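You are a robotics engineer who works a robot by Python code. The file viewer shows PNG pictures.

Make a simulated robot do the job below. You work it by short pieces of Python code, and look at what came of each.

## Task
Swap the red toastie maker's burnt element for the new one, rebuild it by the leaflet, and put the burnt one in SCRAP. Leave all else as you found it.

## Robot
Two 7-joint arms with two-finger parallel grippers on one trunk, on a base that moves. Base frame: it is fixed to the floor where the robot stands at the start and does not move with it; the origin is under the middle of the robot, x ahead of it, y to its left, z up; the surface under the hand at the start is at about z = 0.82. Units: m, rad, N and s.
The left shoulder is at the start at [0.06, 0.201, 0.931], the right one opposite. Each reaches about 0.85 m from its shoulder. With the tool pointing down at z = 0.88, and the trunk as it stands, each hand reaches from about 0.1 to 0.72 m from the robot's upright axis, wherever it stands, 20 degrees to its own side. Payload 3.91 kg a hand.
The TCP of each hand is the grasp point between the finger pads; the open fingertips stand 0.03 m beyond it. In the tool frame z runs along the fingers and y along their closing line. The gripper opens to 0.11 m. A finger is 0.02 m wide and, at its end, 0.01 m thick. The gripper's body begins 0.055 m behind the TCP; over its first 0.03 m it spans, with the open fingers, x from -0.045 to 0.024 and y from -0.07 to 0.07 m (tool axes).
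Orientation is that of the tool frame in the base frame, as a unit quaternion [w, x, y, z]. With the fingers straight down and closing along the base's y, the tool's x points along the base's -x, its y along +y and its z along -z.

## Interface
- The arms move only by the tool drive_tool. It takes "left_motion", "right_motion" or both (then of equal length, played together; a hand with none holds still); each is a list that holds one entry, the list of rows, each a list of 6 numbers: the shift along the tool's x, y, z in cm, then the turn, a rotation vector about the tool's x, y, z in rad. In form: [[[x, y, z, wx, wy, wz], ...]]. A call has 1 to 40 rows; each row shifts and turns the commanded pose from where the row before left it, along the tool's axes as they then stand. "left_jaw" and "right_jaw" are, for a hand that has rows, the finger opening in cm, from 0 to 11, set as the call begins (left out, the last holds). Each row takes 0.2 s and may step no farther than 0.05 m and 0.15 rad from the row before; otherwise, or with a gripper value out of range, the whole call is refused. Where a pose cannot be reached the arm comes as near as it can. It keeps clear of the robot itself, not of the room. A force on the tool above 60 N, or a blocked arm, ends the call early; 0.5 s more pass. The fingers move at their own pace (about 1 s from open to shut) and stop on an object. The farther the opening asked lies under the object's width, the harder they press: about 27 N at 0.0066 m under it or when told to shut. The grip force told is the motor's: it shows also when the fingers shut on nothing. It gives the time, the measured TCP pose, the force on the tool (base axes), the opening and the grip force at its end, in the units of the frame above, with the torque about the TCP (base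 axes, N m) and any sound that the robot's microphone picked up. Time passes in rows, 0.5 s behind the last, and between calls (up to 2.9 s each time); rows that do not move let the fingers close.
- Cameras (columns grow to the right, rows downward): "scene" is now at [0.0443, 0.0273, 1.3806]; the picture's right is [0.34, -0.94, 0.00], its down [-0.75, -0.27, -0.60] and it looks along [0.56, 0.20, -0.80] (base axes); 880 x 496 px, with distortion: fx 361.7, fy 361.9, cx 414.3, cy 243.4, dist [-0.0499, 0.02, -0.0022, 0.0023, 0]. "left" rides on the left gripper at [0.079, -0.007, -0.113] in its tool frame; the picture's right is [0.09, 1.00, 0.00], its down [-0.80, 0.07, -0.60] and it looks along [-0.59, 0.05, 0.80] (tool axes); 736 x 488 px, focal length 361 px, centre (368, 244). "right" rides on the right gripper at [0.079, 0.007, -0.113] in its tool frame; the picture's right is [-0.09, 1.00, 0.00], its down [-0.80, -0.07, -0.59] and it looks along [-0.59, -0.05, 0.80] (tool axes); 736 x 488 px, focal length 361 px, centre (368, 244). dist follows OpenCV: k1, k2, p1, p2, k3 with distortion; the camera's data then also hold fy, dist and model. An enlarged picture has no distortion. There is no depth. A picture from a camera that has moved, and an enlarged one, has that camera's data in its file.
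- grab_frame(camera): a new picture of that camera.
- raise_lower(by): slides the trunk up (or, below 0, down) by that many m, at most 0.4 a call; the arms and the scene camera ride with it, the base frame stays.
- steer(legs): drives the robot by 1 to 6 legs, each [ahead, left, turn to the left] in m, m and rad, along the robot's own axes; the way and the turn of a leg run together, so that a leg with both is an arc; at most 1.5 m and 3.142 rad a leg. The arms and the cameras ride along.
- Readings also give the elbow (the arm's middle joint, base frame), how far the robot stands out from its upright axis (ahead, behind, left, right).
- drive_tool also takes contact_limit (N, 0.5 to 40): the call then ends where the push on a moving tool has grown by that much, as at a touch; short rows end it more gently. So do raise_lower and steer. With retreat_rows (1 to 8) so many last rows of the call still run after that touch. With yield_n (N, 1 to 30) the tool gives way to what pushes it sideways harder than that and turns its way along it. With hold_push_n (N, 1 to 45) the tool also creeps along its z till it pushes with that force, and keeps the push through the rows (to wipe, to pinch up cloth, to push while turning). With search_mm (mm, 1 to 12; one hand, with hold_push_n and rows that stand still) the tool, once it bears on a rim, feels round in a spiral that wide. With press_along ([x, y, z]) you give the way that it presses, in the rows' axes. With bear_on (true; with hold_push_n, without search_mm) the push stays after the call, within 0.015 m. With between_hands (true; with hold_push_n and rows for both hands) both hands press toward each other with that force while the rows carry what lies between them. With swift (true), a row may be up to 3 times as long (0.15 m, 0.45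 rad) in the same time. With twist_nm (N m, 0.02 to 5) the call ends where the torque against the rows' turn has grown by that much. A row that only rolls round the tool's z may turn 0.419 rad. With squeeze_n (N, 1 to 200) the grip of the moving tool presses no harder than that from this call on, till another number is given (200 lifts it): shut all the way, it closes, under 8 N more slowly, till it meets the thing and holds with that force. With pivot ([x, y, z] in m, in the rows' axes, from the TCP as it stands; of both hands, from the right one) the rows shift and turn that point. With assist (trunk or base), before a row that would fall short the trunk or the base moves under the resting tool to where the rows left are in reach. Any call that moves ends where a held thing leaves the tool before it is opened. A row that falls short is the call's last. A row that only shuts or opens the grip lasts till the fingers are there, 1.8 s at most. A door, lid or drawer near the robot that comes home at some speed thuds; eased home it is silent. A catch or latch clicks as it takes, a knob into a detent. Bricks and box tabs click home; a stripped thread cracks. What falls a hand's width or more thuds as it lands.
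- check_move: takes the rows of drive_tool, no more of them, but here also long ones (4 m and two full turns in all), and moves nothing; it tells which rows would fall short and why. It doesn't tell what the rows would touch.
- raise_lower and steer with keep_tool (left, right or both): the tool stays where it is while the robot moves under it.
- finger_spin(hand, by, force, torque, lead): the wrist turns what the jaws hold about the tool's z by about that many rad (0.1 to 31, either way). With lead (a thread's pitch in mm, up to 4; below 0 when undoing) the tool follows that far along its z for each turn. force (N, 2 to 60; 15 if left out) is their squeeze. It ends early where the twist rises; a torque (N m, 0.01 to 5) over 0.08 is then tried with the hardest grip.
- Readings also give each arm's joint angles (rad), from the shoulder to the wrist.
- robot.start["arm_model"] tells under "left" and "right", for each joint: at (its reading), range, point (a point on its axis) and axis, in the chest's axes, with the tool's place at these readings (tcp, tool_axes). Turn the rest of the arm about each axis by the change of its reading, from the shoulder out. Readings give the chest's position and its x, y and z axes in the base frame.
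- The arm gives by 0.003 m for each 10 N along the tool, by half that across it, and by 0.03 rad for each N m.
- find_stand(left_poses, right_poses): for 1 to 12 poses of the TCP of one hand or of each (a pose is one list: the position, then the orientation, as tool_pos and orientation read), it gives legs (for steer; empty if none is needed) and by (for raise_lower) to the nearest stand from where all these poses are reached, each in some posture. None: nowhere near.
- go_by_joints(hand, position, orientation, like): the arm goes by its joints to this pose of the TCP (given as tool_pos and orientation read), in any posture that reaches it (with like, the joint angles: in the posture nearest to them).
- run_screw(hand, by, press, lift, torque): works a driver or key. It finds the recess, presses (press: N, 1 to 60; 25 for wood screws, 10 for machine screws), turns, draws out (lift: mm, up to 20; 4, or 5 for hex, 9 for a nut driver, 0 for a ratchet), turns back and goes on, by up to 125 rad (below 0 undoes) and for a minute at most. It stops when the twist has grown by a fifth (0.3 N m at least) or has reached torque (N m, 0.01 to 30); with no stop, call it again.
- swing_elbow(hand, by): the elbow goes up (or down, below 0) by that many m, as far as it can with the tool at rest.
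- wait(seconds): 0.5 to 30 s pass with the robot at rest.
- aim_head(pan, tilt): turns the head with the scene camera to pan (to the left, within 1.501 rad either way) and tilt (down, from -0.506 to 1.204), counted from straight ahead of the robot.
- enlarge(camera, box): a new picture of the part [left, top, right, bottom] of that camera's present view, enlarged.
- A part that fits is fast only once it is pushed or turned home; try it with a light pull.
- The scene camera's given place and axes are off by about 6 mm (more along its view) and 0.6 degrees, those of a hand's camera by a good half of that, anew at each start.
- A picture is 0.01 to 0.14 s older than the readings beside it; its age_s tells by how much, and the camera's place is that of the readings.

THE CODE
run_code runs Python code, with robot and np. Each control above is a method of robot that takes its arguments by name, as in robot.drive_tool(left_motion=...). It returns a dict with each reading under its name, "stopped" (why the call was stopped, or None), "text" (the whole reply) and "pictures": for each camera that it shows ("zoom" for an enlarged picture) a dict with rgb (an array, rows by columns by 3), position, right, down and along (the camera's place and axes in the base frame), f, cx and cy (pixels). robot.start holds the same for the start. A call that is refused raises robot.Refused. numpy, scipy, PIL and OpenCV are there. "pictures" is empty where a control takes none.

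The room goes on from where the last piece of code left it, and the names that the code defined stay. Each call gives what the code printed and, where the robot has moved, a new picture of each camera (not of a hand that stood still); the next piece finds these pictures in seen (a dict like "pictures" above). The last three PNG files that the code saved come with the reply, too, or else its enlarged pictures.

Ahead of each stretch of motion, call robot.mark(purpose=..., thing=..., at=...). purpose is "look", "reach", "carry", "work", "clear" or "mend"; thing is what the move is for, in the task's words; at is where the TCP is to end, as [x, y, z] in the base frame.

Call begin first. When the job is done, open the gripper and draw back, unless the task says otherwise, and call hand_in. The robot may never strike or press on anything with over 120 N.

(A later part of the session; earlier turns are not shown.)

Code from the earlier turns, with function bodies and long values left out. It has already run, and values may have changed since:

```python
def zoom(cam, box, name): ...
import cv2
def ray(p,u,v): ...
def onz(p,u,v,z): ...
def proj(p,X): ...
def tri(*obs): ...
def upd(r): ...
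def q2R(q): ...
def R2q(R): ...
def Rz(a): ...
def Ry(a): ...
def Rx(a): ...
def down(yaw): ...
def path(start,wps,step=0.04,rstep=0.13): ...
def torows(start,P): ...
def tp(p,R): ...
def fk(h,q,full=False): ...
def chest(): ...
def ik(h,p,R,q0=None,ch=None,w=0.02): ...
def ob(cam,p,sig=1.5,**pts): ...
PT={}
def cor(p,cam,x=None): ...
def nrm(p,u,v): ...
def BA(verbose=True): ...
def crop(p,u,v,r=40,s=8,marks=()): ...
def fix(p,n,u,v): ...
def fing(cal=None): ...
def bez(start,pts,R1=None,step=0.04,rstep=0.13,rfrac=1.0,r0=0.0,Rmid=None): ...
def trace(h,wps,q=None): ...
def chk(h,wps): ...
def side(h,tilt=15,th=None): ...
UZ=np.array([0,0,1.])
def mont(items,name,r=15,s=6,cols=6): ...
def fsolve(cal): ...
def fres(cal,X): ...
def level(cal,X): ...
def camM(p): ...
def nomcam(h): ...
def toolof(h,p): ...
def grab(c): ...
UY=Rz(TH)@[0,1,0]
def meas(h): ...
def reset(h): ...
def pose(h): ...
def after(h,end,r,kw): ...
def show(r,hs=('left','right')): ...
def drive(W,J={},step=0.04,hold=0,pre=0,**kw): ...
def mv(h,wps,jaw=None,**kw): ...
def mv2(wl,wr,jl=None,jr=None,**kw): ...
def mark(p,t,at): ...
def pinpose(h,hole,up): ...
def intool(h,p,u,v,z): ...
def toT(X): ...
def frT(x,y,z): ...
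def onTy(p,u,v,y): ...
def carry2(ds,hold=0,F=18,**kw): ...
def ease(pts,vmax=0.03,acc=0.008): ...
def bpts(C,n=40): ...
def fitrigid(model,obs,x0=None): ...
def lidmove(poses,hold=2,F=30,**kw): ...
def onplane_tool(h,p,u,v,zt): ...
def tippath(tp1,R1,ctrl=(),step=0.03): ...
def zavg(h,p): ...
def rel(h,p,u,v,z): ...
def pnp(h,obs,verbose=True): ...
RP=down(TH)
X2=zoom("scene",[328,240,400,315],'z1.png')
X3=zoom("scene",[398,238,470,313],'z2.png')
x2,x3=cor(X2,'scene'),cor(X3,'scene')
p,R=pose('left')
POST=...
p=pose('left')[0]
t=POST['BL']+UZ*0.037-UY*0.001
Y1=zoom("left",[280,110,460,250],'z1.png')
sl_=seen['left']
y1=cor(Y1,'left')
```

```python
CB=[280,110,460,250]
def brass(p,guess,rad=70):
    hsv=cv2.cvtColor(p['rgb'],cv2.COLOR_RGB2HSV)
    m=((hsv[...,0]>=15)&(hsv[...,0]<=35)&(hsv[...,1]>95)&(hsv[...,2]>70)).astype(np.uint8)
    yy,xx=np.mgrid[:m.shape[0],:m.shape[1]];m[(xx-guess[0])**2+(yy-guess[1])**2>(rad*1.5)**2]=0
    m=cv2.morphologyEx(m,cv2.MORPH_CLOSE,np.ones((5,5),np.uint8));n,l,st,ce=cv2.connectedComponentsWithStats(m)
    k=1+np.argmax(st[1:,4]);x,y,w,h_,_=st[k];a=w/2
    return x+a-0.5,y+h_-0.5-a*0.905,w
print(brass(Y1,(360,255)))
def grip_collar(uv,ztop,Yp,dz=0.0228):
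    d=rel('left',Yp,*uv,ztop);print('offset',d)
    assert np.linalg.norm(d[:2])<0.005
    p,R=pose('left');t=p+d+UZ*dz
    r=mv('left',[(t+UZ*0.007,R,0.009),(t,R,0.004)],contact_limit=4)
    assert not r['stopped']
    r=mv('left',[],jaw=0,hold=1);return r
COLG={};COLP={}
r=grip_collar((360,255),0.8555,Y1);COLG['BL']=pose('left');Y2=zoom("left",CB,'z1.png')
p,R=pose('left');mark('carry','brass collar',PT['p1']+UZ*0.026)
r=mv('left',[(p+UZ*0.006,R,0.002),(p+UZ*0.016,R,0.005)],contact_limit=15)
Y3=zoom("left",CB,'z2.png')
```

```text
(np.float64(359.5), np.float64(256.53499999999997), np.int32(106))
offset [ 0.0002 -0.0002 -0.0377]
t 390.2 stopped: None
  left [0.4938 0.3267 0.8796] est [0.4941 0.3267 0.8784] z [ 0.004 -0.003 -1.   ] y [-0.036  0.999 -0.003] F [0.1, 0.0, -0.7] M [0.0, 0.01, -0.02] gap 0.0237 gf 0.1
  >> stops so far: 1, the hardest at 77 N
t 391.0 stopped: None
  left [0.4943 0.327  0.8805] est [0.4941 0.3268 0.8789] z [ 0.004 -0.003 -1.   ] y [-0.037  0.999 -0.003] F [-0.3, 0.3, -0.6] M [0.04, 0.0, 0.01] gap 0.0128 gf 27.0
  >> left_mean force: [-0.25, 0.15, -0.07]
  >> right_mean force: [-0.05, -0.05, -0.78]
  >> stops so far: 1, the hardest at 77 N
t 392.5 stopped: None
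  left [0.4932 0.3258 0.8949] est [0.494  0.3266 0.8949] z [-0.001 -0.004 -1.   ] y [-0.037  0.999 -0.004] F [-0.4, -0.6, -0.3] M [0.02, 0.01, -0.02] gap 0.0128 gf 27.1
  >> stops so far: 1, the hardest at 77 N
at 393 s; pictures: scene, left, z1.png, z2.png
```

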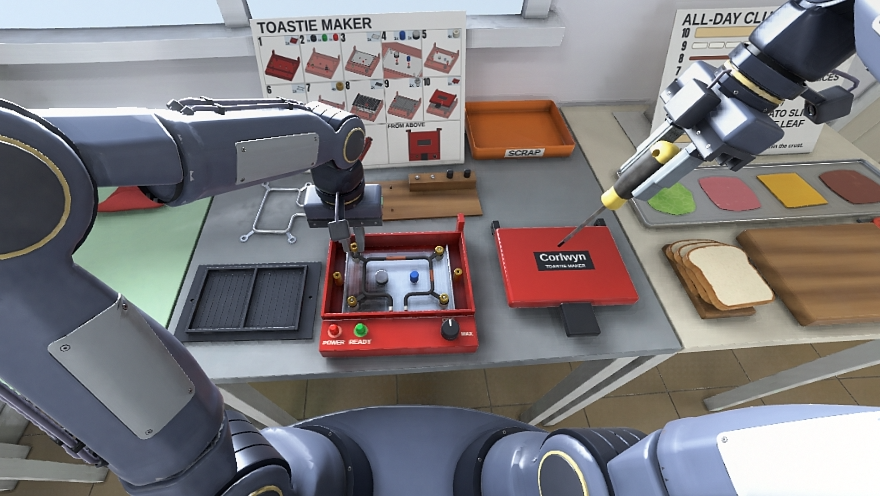

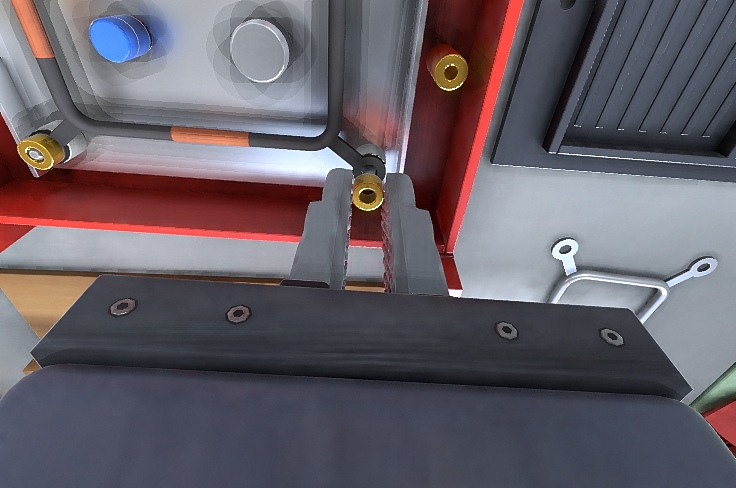

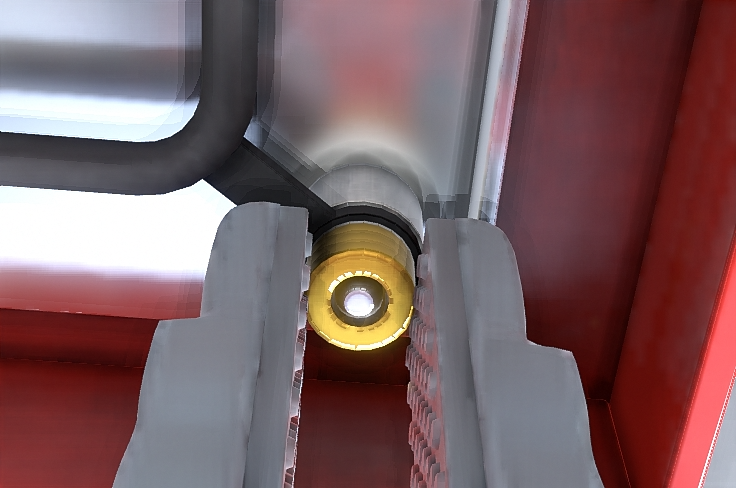

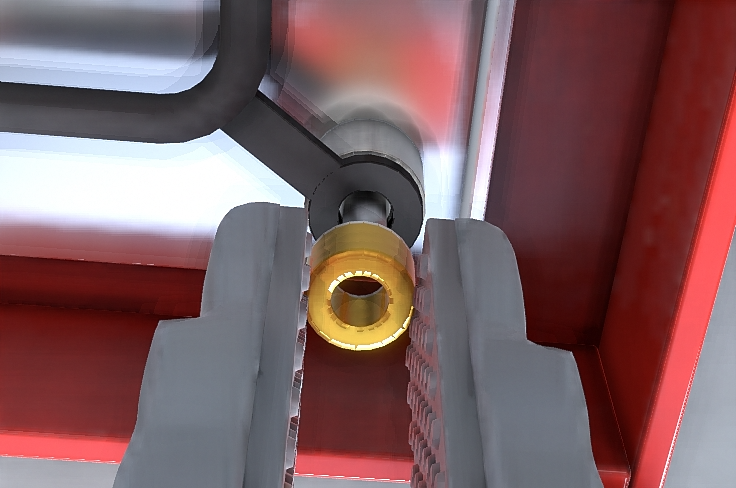

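```python
COFF=onplane_tool('left',Y3,361,301,0.0235);print(COFF)
BIAS=np.array([0.0015,0,0.0005])
def hop(t,R=None,h0=0.08,h1=0.09,jaw=None,step=0.035,**kw):
    p,R0=pose('left');R=R0 if R is None else R
    return mv('left',bez((p,R0),[p+UZ*h0,t+UZ*h1,t],R,step=step,r0=0.1,rfrac=0.92),jaw=jaw,**kw)
def over_peg(n):
    t=PT[n].copy();t[2]=0.879;t=t-RP@[COFF[0],COFF[1],0]+BIAS
    mark('carry','brass collar',t-UZ*0.02);hop(t,RP,h0=0.07,h1=0.09)
    return zoom("left",[200,100,540,250],'z1.png')
Y4=over_peg('p2')
```

```text
[0.0009 0.     0.0235]
t 394.2 stopped: None
  left [0.6112 0.3407 0.8791] est [0.6115 0.3404 0.8794] z [ 0.002 -0.003 -1.   ] y [-0.036  0.999 -0.003] F [-0.1, -0.1, -0.5] M [0.0, 0.02, 0.0] gap 0.0128 gf 27.2
  >> stops so far: 1, the hardest at 77 N
at 394 s; pictures: scene, left, z1.png
```

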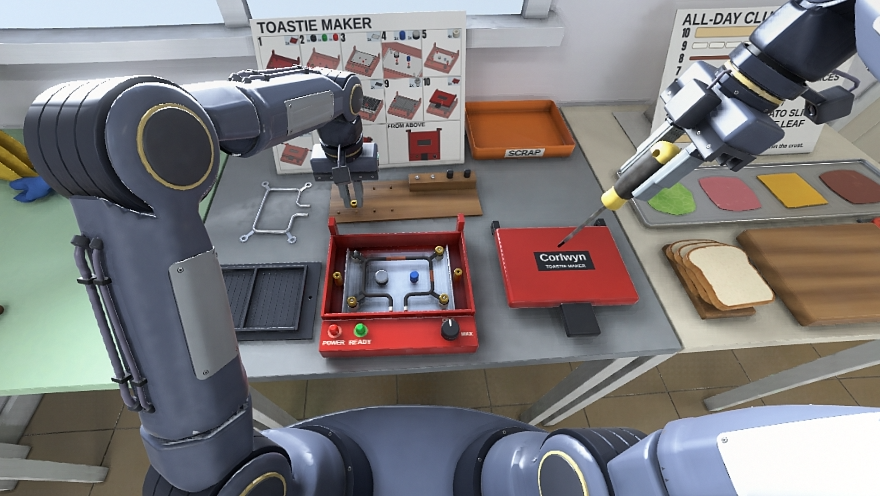

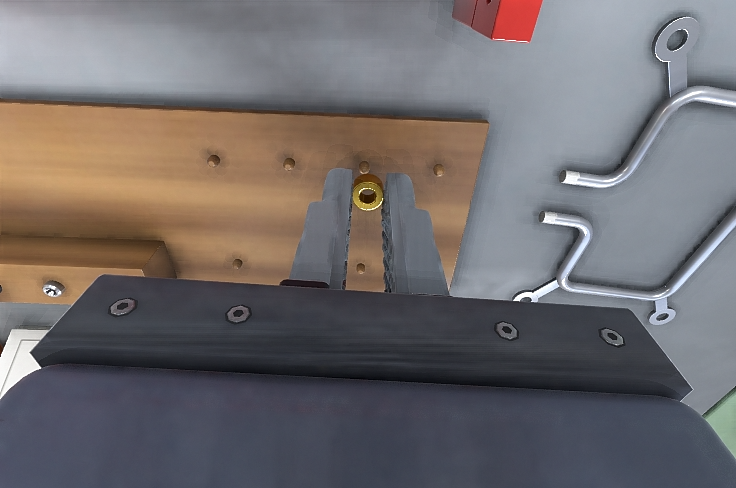

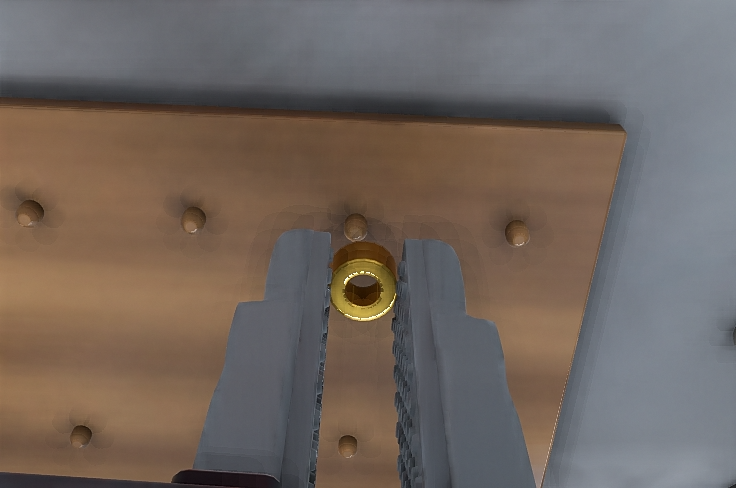

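```python
pk={'p1':(516,239),'p2':(355,234),'p3':(191,226),'p4':(26,219),'p6':(347,451),'p7':(79,442)}
P,R=pnp('left',[(Y4,PT[n],*uv) for n,uv in pk.items()])
mont([(n,Y4,*uv) for n,uv in pk.items()],'z2.png',r=20,s=5)
def drop_on(X,P,R,ztop_final,lim=3):
    c=P+R@COFF;d=X-c;print('offset',d)
    assert np.linalg.norm(d[:2])<0.005
    p,R0=pose('left');t=p+[d[0],d[1],0];dz=ztop_final-c[2]
    return mv('left',[(t+UZ*(dz+0.011),R0,0.005),(t+UZ*(dz+0.0003),R0,0.003)],contact_limit=lim)
r=drop_on(PT['p2'],P,R,0.8355);Y5=zoom("left",CB,'z1.png')
```

```text
pnp res [ 0.06  0.24 -0.05 -0.31  0.03 -0.24 -0.08 -0.57 -0.78  0.2  36.24  1.2 ] dx [-0.9  2.1  0.9  1.8 -1.8 -2. ] true-est [-1.2  2.1  1.2]
offset [-0.0004 -0.0022 -0.0246]
t 396.3 stopped: stopped in row 7 (left hand): the force on the tool changed by as much as was asked; the commanded pose now lies on the row's line, as far along as the tool got
  left [0.6099 0.3388 0.8607] est [0.6099 0.3388 0.8607] z [ 0.001 -0.001 -1.   ] y [-0.037  0.999 -0.001] F [0.4, 0.0, -0.5] M [-0.03, -0.02, 0.01] gap 0.0128 gf 27.0
  >> stops so far: 1, the hardest at 77 N
  >> stopped in row 7 (left hand): the force on the tool changed by as much as was asked; the commanded pose now lies on the row's line, as far along as the tool got
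at 396 s; pictures: scene, left, z2.png, z1.png
```

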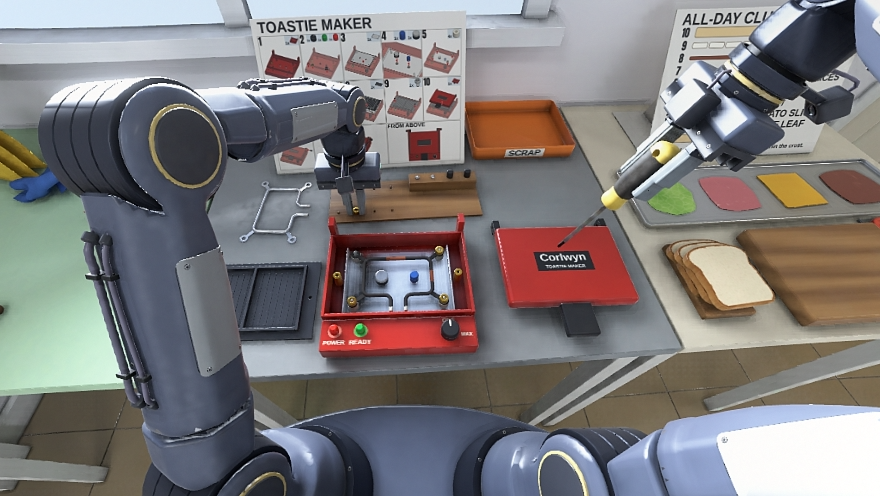

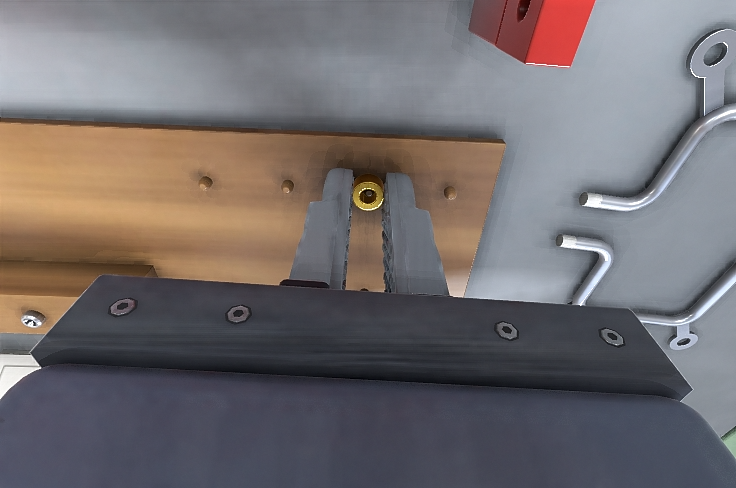

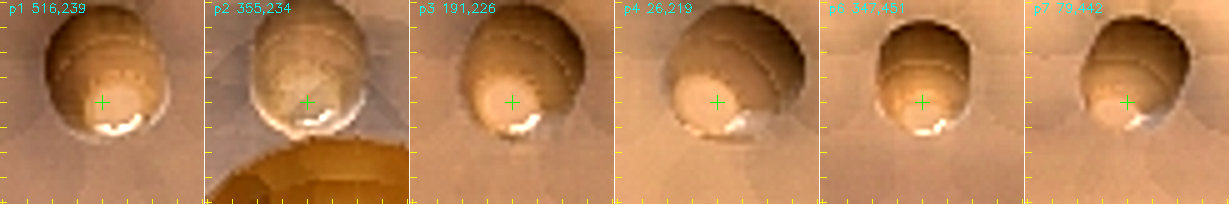

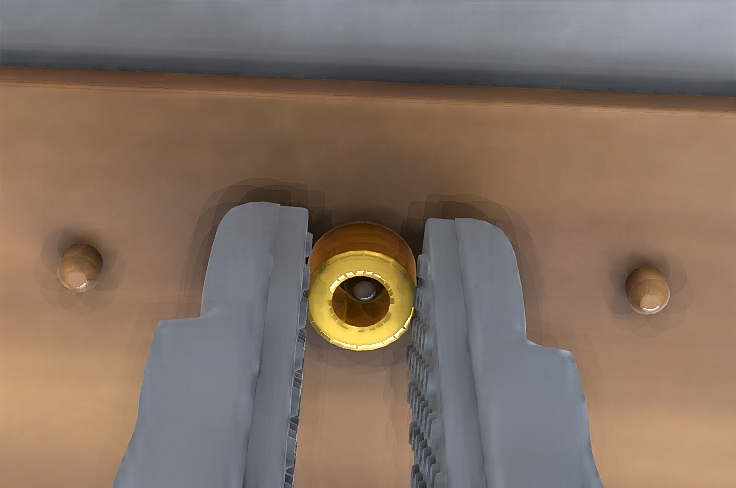

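```python
P,R=pnp('left',[(Y5,PT['p3'],75,279),(Y5,PT['p1'],652,302),(Y5,PT['p2'],365,291)]);print(R.T@(PT['p2']-P))
def release(thing,up=0.016,jaw=2.4,dz=0.0003):
    p,R=pose('left');mark('clear',thing,p+UZ*up)
    return mv('left',[(p-UZ*dz,R),(None,None),(None,None),(p+UZ*up,R,0.016)],jaw=jaw)
COLP['p2']=pose('left');release('brass collar');Y6=zoom("left",CB,'z1.png')
def over_post(n,up=0.037):
    t=POST[n]+UZ*up-UY*0.001;mark('reach','brass collar',POST[n]+UZ*0.023);hop(t,RP,h0=0.09,h1=0.08)
    return zoom("left",CB,'z2.png')
Y1=over_post('FL');print(brass(Y1,(360,255)))
```

```text
pnp res [ 0.02 -0.21 -0.05  0.21  0.07 -0.04] dx [-1.4  0.7 -0.7  0.8  0.1 -1.4] true-est [-0.5  0.8 -0.9]
[0.0003 0.0006 0.0273]
t 398.1 stopped: None
  left [0.609  0.3366 0.8767] est [0.6094 0.3377 0.8767] z [ 0.002 -0.002 -1.   ] y [-0.036  0.999 -0.002] F [0.6, 0.4, -0.4] M [-0.01, -0.03, 0.03] gap 0.0238 gf 0.0
  >> stops so far: 1, the hardest at 77 N
t 400.3 stopped: None
  left [0.3997 0.3227 0.8925] est [0.3988 0.3232 0.8925] z [ 0.    -0.002 -1.   ] y [-0.037  0.999 -0.002] F [0.1, 0.5, 0.5] M [0.01, -0.01, 0.03] gap 0.0238 gf 0.0
  >> stops so far: 1, the hardest at 77 N
(np.float64(360.0), np.float64(235.08249999999998), np.int32(107))
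at 400 s; pictures: scene, left, z1.png, z2.png
```

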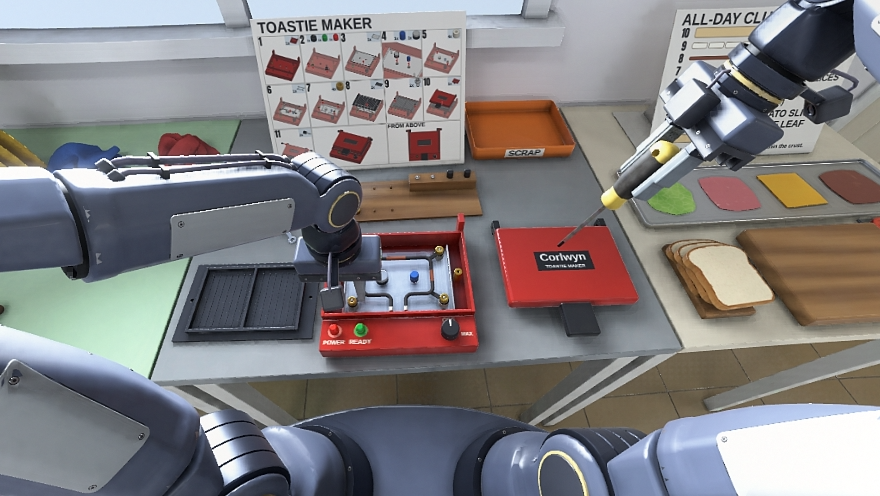

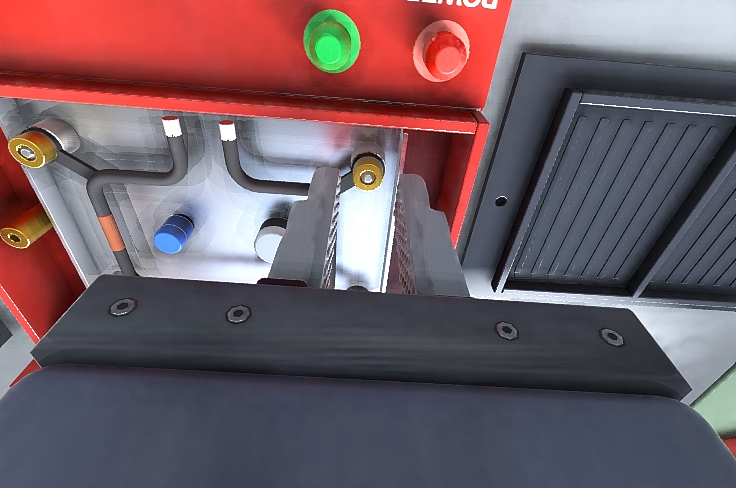

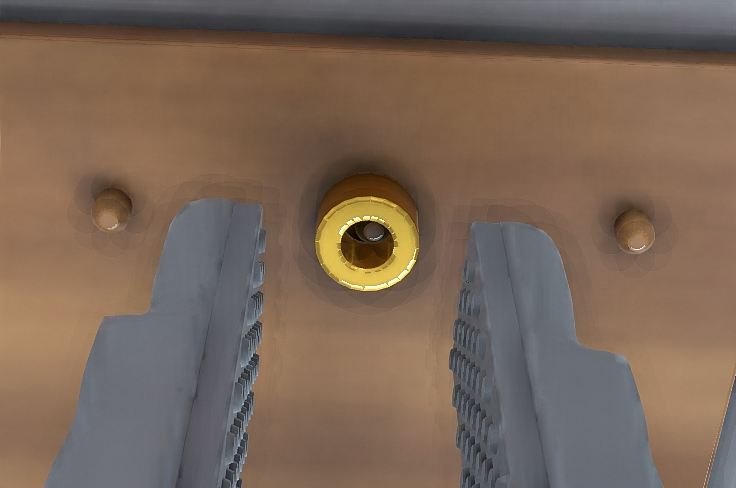

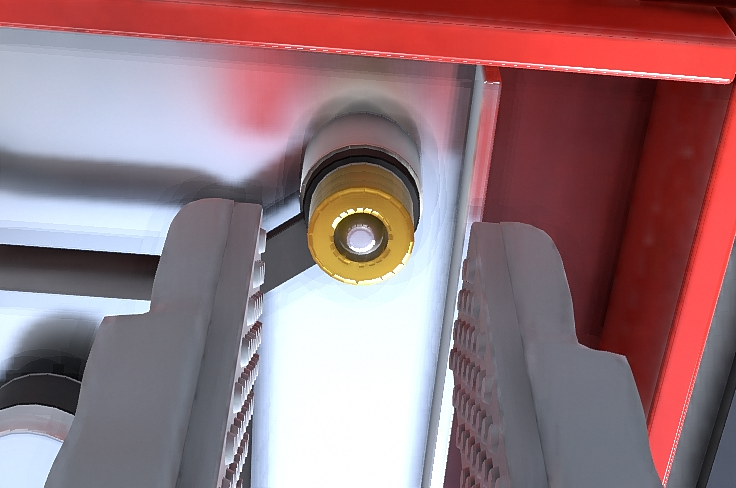

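```python
def take_collar(n,uv,peg):
    global COFF
    grip_collar(uv,0.8555,Y1);COLG[n]=pose('left')
    p,R=pose('left');mark('carry','brass collar',PT[peg]+UZ*0.026)
    r=mv('left',[(p+UZ*0.006,R,0.003),(p+UZ*0.014,R,0.005)],contact_limit=15)
    assert not r['stopped'] and 0.011<r['left_finger_gap']<0.014
    Y=zoom("left",CB,'z2.png');b=brass(Y,(361,301));print(b)
    COFF=onplane_tool('left',Y,361,b[1],0.0235);print(COFF)
    return over_peg(peg)
BIAS=np.array([0.001,-0.0015,0.0])
Y4=take_collar('FL',(360,236),'p1')
```

```text
offset [-0.0028 -0.0005 -0.0372]
t 401.4 stopped: None
  left [0.3973 0.3225 0.8785] est [0.3963 0.3226 0.8782] z [-0.002 -0.001 -1.   ] y [-0.044  0.999 -0.001] F [-0.2, -0.2, -0.8] M [0.03, 0.03, -0.01] gap 0.0238 gf 0.0
  >> stops so far: 1, the hardest at 77 N
t 402.2 stopped: None
  left [0.3973 0.3217 0.8784] est [0.3965 0.3224 0.8782] z [-0.003  0.    -1.   ] y [-0.044  0.999  0.   ] F [0.0, -0.8, 0.2] M [0.0, -0.01, 0.0] gap 0.0128 gf 27.0
  >> left_mean force: [-0.01, -0.06, 0.04]
  >> right_mean force: [-0.18, 0.1, -0.83]
  >> stops so far: 1, the hardest at 77 N
t 403.4 stopped: None
  left [0.3967 0.3221 0.8918] est [0.3965 0.3224 0.8921] z [-0.002 -0.002 -1.   ] y [-0.044  0.999 -0.002] F [0.3, 0.3, 0.8] M [-0.03, 0.0, 0.0] gap 0.0128 gf 26.4
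  >> stops so far: 1, the hardest at 77 N
(np.float64(361.5), np.float64(314.53499999999997), np.int32(106))
[-0.0009  0.0002  0.0235]
t 405.4 stopped: None
  left [0.6061 0.3748 0.879 ] est [0.6064 0.3743 0.879 ] z [-0.001 -0.001 -1.   ] y [-0.036  0.999 -0.001] F [0.2, -0.5, 0.0] M [0.02, -0.01, -0.03] gap 0.0128 gf 27.1
  >> stops so far: 1, the hardest at 77 N
at 405 s; pictures: scene, left, z2.png, z1.png
```

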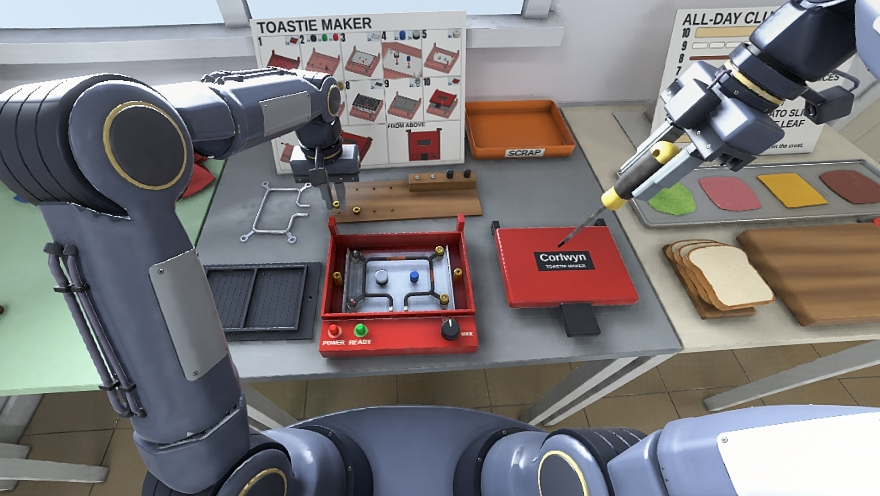

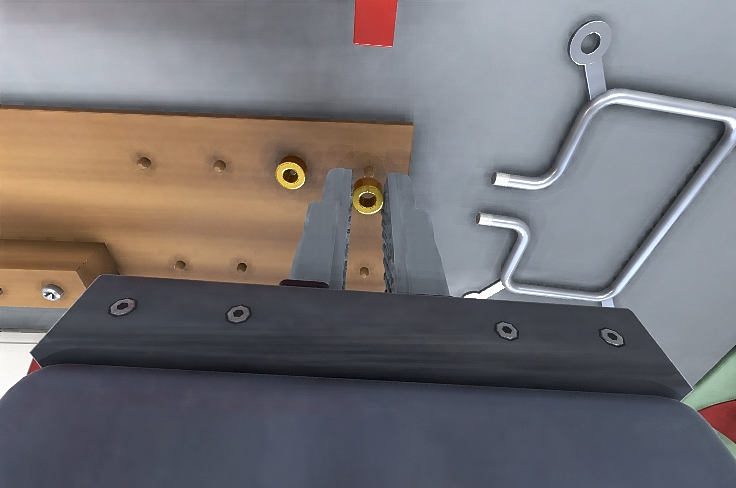

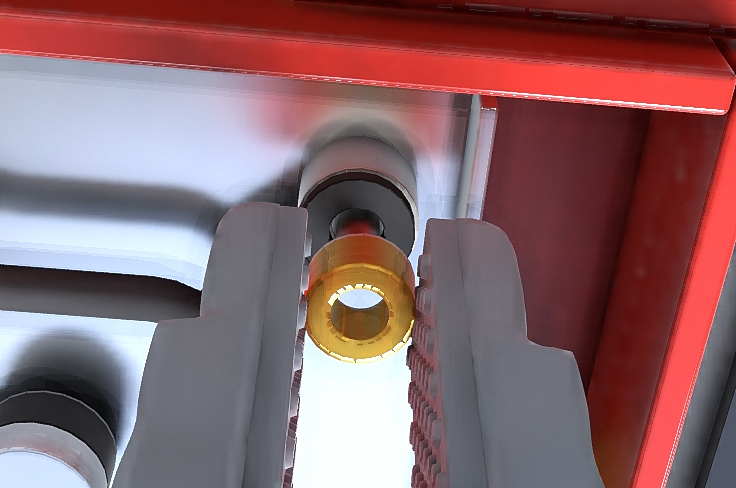

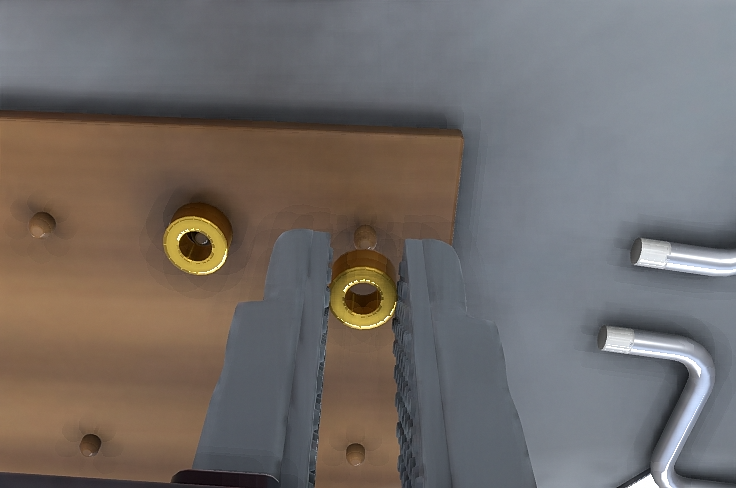

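```python
P,R=pnp('left',[(Y4,PT['p1'],365,243),(Y4,PT['p2'],201,238),(Y4,PT['p3'],37,231),(Y4,PT['p5'],355,460),(Y4,PT['p7'],86,451)])
r=drop_on(PT['p1'],P,R,0.8365);Y5=zoom("left",CB,'z1.png');COLP['p1']=pose('left')
assert pose('left')[0][2]<0.8625
release('brass collar');Y6=zoom("left",CB,'z3.png')
Y1=over_post('FR');print(brass(Y1,(360,255)))
```

```text
pnp res [-0.02  0.16  0.3  -0.27  0.08 -0.32 -0.39  0.4   0.03  0.07] dx [-0.2  1.3  0.2  1.9 -1.6 -5.6] true-est [-0.4  1.3  0.4]
offset [-0.0006  0.0001 -0.0233]
t 406.9 stopped: None
  left [0.6055 0.3754 0.86  ] est [0.6058 0.3745 0.8599] z [-0.002 -0.001 -1.   ] y [-0.036  0.999 -0.001] F [0.4, 0.1, -0.1] M [0.04, 0.01, 0.0] gap 0.0128 gf 27.0
  >> stops so far: 1, the hardest at 77 N
t 408.7 stopped: None
  left [0.6064 0.3742 0.8761] est [0.6059 0.3745 0.8759] z [-0.001 -0.001 -1.   ] y [-0.037  0.999 -0.001] F [0.1, -0.1, 0.8] M [-0.01, 0.0, -0.02] gap 0.024 gf 0.0
  >> stops so far: 1, the hardest at 77 N
t 411.9 stopped: None
  left [0.4047 0.1729 0.8917] est [0.4042 0.1736 0.8924] z [-0.002 -0.    -1.   ] y [-0.036  0.999 -0.   ] F [-0.2, -0.7, -0.5] M [-0.01, 0.0, 0.01] gap 0.024 gf 0.1
  >> stops so far: 1, the hardest at 77 N
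(np.float64(346.0), np.float64(248.08249999999998), np.int32(107))
at 412 s; pictures: scene, left, z1.png, z3.png, z2.png
```

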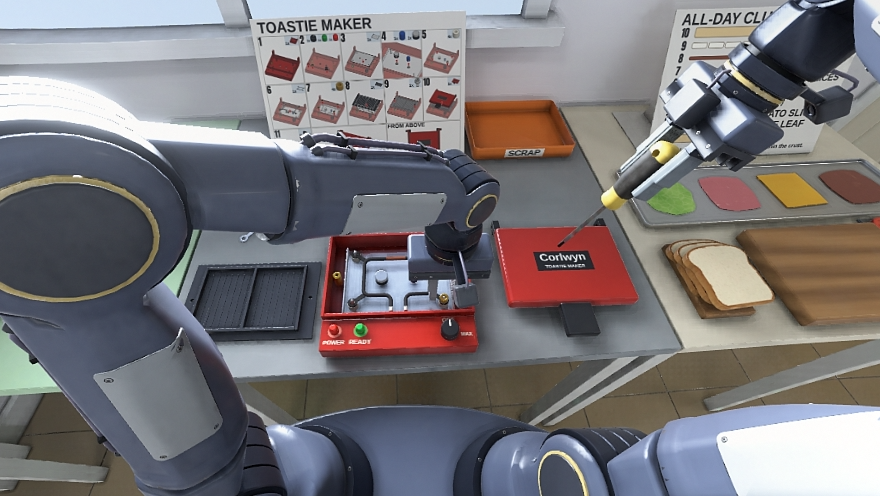

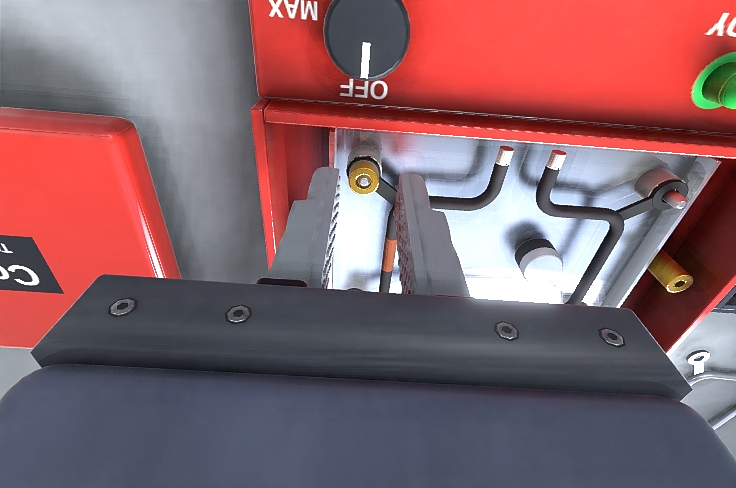

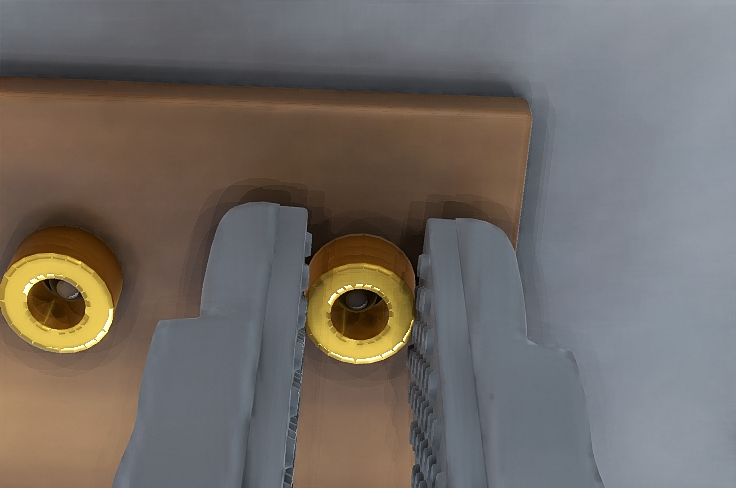

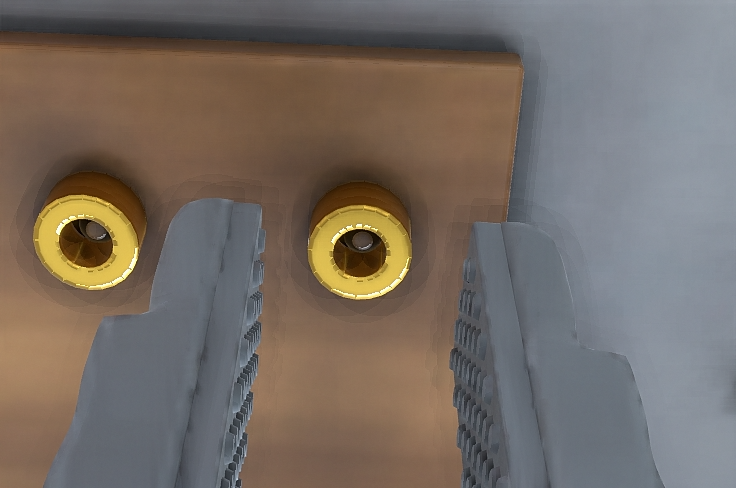

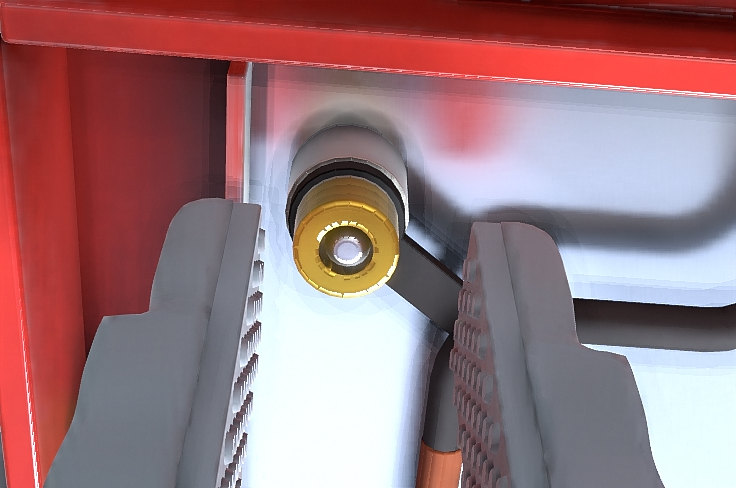

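```python
Y4=take_collar('FR',(346,249),'p3')
```

```text
offset [-0.0011 -0.0021 -0.0366]
t 413.0 stopped: None
  left [0.4034 0.172  0.8767] est [0.4031 0.1716 0.8783] z [-0.002  0.    -1.   ] y [-0.038  0.999  0.   ] F [-0.4, 0.7, -0.6] M [-0.05, -0.04, 0.01] gap 0.024 gf 0.1
  >> stops so far: 1, the hardest at 77 N
t 413.8 stopped: None
  left [0.4033 0.1722 0.8771] est [0.4032 0.1717 0.8782] z [-0.003  0.001 -1.   ] y [-0.038  0.999  0.002] F [-0.3, 0.0, -0.1] M [0.01, -0.01, 0.03] gap 0.0131 gf 27.0
  >> left_mean force: [-0.12, 0.02, -0.18]
  >> right_mean force: [0.02, 0.1, -0.71]
  >> stops so far: 1, the hardest at 77 N
t 414.9 stopped: None
  left [0.4035 0.1714 0.8915] est [0.4032 0.1716 0.8921] z [-0.004  0.003 -1.   ] y [-0.036  0.999  0.003] F [-0.7, -0.1, -0.1] M [0.01, -0.03, 0.0] gap 0.0131 gf 27.3
  >> stops so far: 1, the hardest at 77 N
(np.float64(360.5), np.float64(310.725), np.int32(110))
[-0.0004  0.0001  0.0235]
t 417.3 stopped: None
  left [0.6135 0.305  0.8785] est [0.6124 0.303  0.8789] z [ 0.003  0.001 -1.   ] y [-0.045  0.999  0.001] F [0.1, 0.3, -0.2] M [-0.04, 0.03, -0.04] gap 0.0131 gf 27.1
  >> stops so far: 1, the hardest at 77 N
at 417 s; pictures: scene, left, z2.png, z1.png
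```

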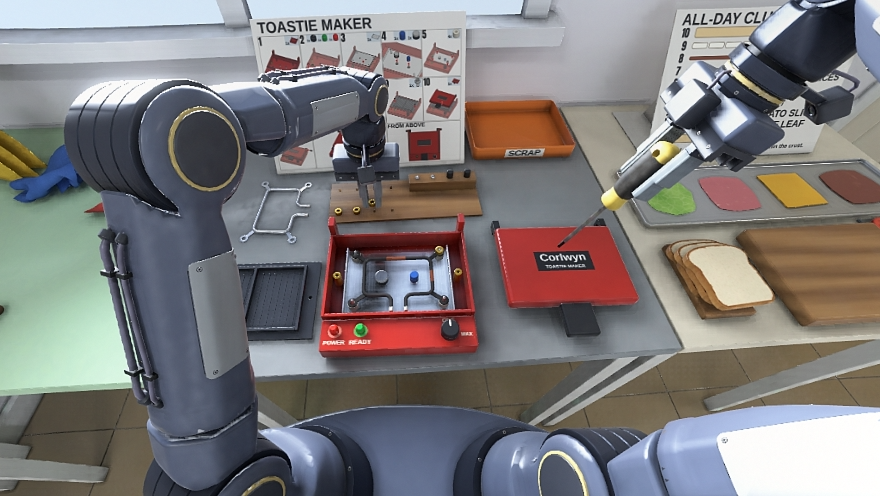

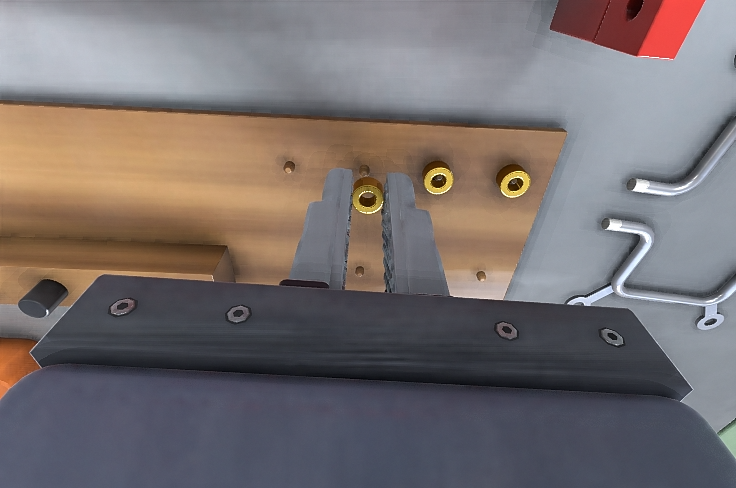

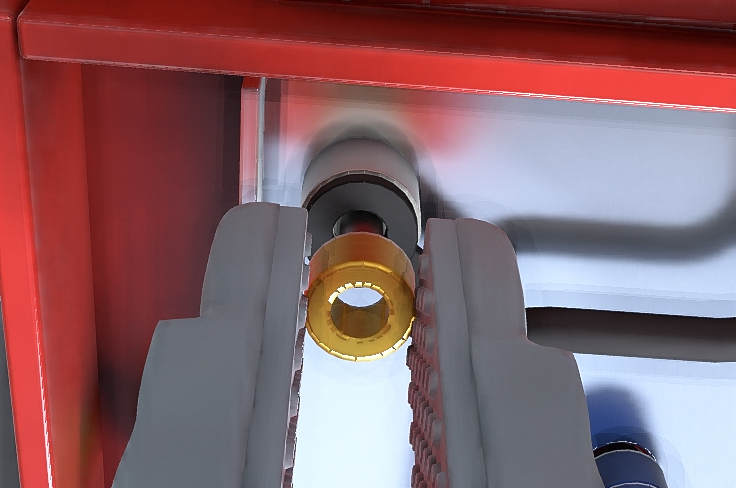

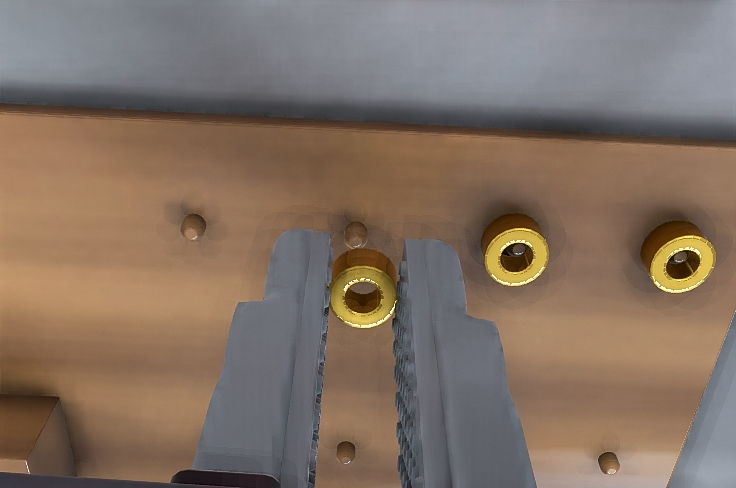

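```python
P,R=pnp('left',[(Y4,PT['p1'],679,256),(Y4,PT['p2'],518,249),(Y4,PT['p3'],355,241),(Y4,PT['p4'],190,233),(Y4,PT['p7'],345,458),(Y4,PT['p5'],612,469)])
r=drop_on(PT['p3'],P,R,0.8365);Y5=zoom("left",CB,'z1.png');COLP['p3']=pose('left')
assert pose('left')[0][2]<0.8625
release('brass collar');Y6=zoom("left",CB,'z3.png')
Y1=over_post('BR');print(brass(Y1,(360,255)))
```

```text
pnp res [ 0.05 -0.06  0.15 -0.18  0.18 -0.12  0.18 -0.23  0.    0.31 -0.71  0.3 ] dx [-1.9  1.8  0.4  1.2 -1.4 -7.8] true-est [-0.4  3.1 -0.4]
offset [-0.0009 -0.0019 -0.0225]
t 418.9 stopped: None
  left [0.6103 0.3021 0.8601] est [0.6113 0.3013 0.8606] z [ 0.001  0.002 -1.   ] y [-0.043  0.999  0.002] F [0.6, 0.1, 0.6] M [0.02, 0.01, 0.0] gap 0.0131 gf 26.9
  >> stops so far: 1, the hardest at 77 N
t 420.7 stopped: None
  left [0.6103 0.3009 0.8768] est [0.6112 0.3012 0.8766] z [ 0.001  0.003 -1.   ] y [-0.045  0.999  0.003] F [-0.1, -1.2, -0.4] M [-0.04, 0.02, -0.01] gap 0.0239 gf 0.1
  >> stops so far: 1, the hardest at 77 N
t 422.6 stopped: None
  left [0.4987 0.1773 0.8922] est [0.4998 0.1774 0.8925] z [ 0.001  0.004 -1.   ] y [-0.044  0.999  0.004] F [-0.8, 0.4, 0.4] M [-0.01, -0.01, -0.03] gap 0.0239 gf 0.0
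  >> stops so far: 1, the hardest at 77 N
(np.float64(345.0), np.float64(259.9875), np.int32(105))
at 423 s; pictures: scene, left, z1.png, z3.png, z2.png
```

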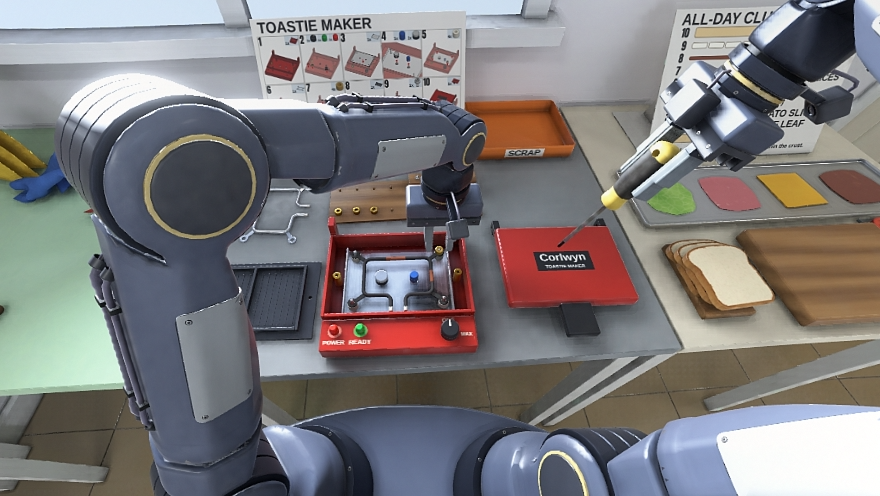

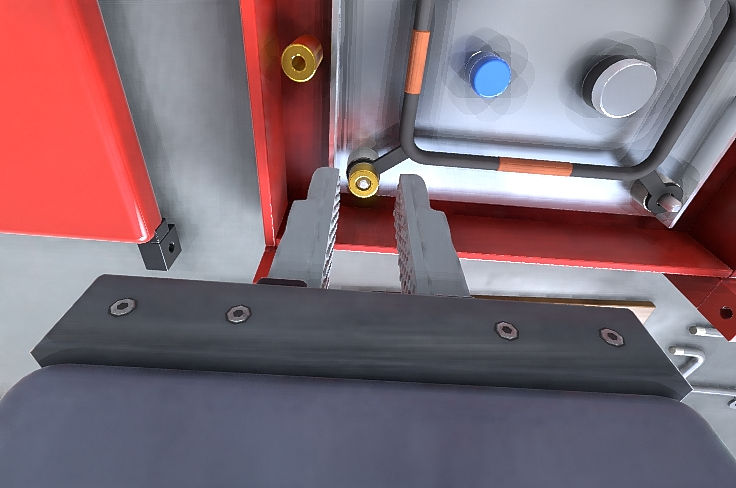

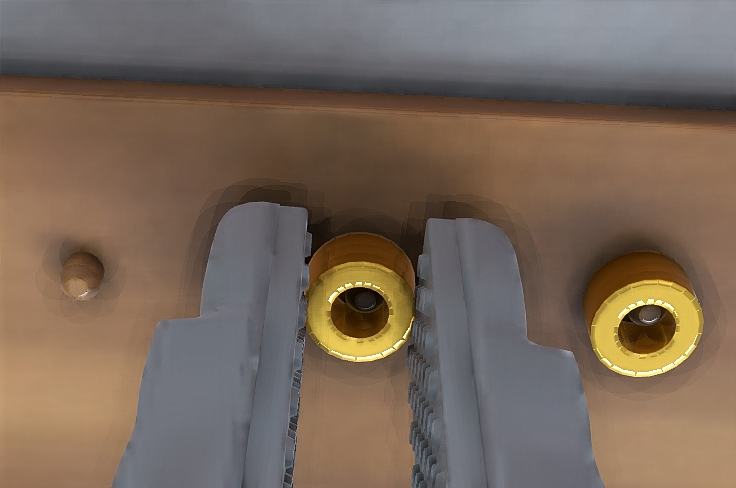

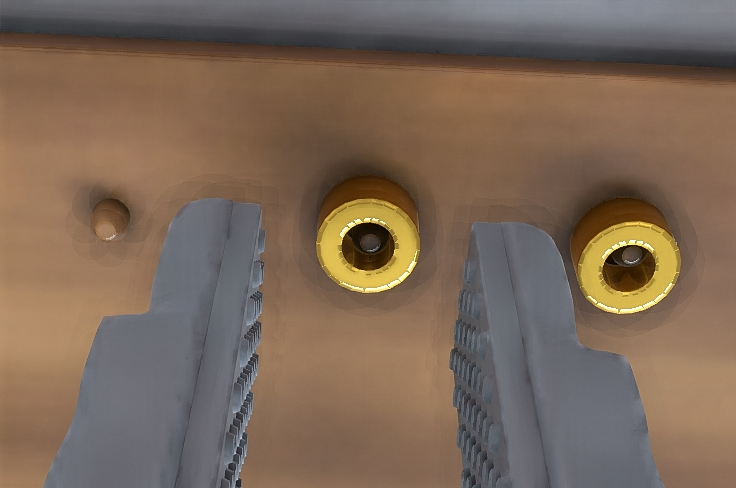

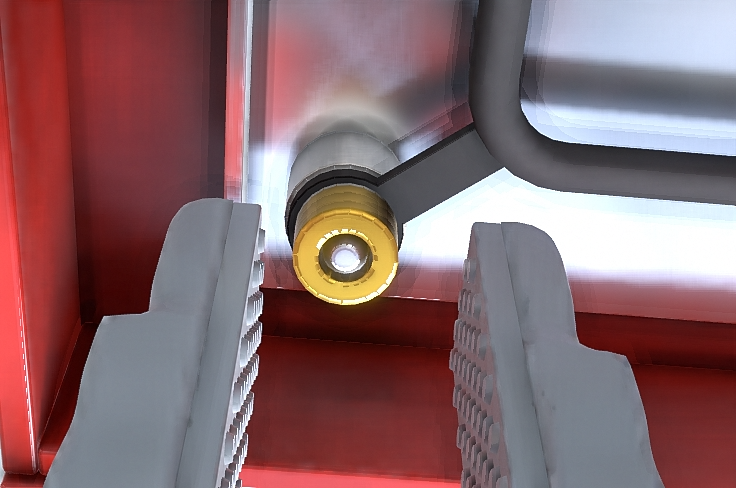

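```python
BIAS=np.array([0.0003,-0.003,0.0]);Y4=take_collar('BR',(345,258),'p4')
```

```text
offset [ 0.0003 -0.0019 -0.0366]
t 423.6 stopped: None
  left [0.4994 0.1777 0.8781] est [0.5    0.1758 0.8786] z [-0.     0.003 -1.   ] y [-0.038  0.999  0.003] F [-0.5, 0.0, -1.3] M [0.03, 0.0, 0.0] gap 0.0239 gf 0.1
  >> stops so far: 1, the hardest at 77 N
t 424.3 stopped: None
  left [0.4993 0.1777 0.8785] est [0.4999 0.176  0.8786] z [-0.001  0.004 -1.   ] y [-0.038  0.999  0.004] F [0.5, 0.1, -0.4] M [-0.03, 0.01, 0.0] gap 0.0129 gf 27.0
  >> left_mean force: [0.17, -0.38, 0.02]
  >> right_mean force: [-0.09, 0.06, -0.92]
  >> stops so far: 1, the hardest at 77 N
t 425.5 stopped: None
  left [0.4998 0.1764 0.8928] est [0.4999 0.1761 0.8926] z [-0.002  0.005 -1.   ] y [-0.037  0.999  0.005] F [0.4, 0.3, 0.5] M [0.02, -0.04, 0.0] gap 0.0129 gf 26.8
  >> stops so far: 1, the hardest at 77 N
(np.float64(359.5), np.float64(306.63), np.int32(108))
[0.0001 0.0001 0.0235]
t 427.4 stopped: None
  left [0.6142 0.2659 0.8799] est [0.6145 0.2655 0.8791] z [-0.001  0.006 -1.   ] y [-0.036  0.999  0.006] F [0.6, 0.0, -0.3] M [0.02, 0.02, 0.0] gap 0.0129 gf 26.2
  >> stops so far: 1, the hardest at 77 N
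at 427 s; pictures: scene, left, z2.png, z1.png
```

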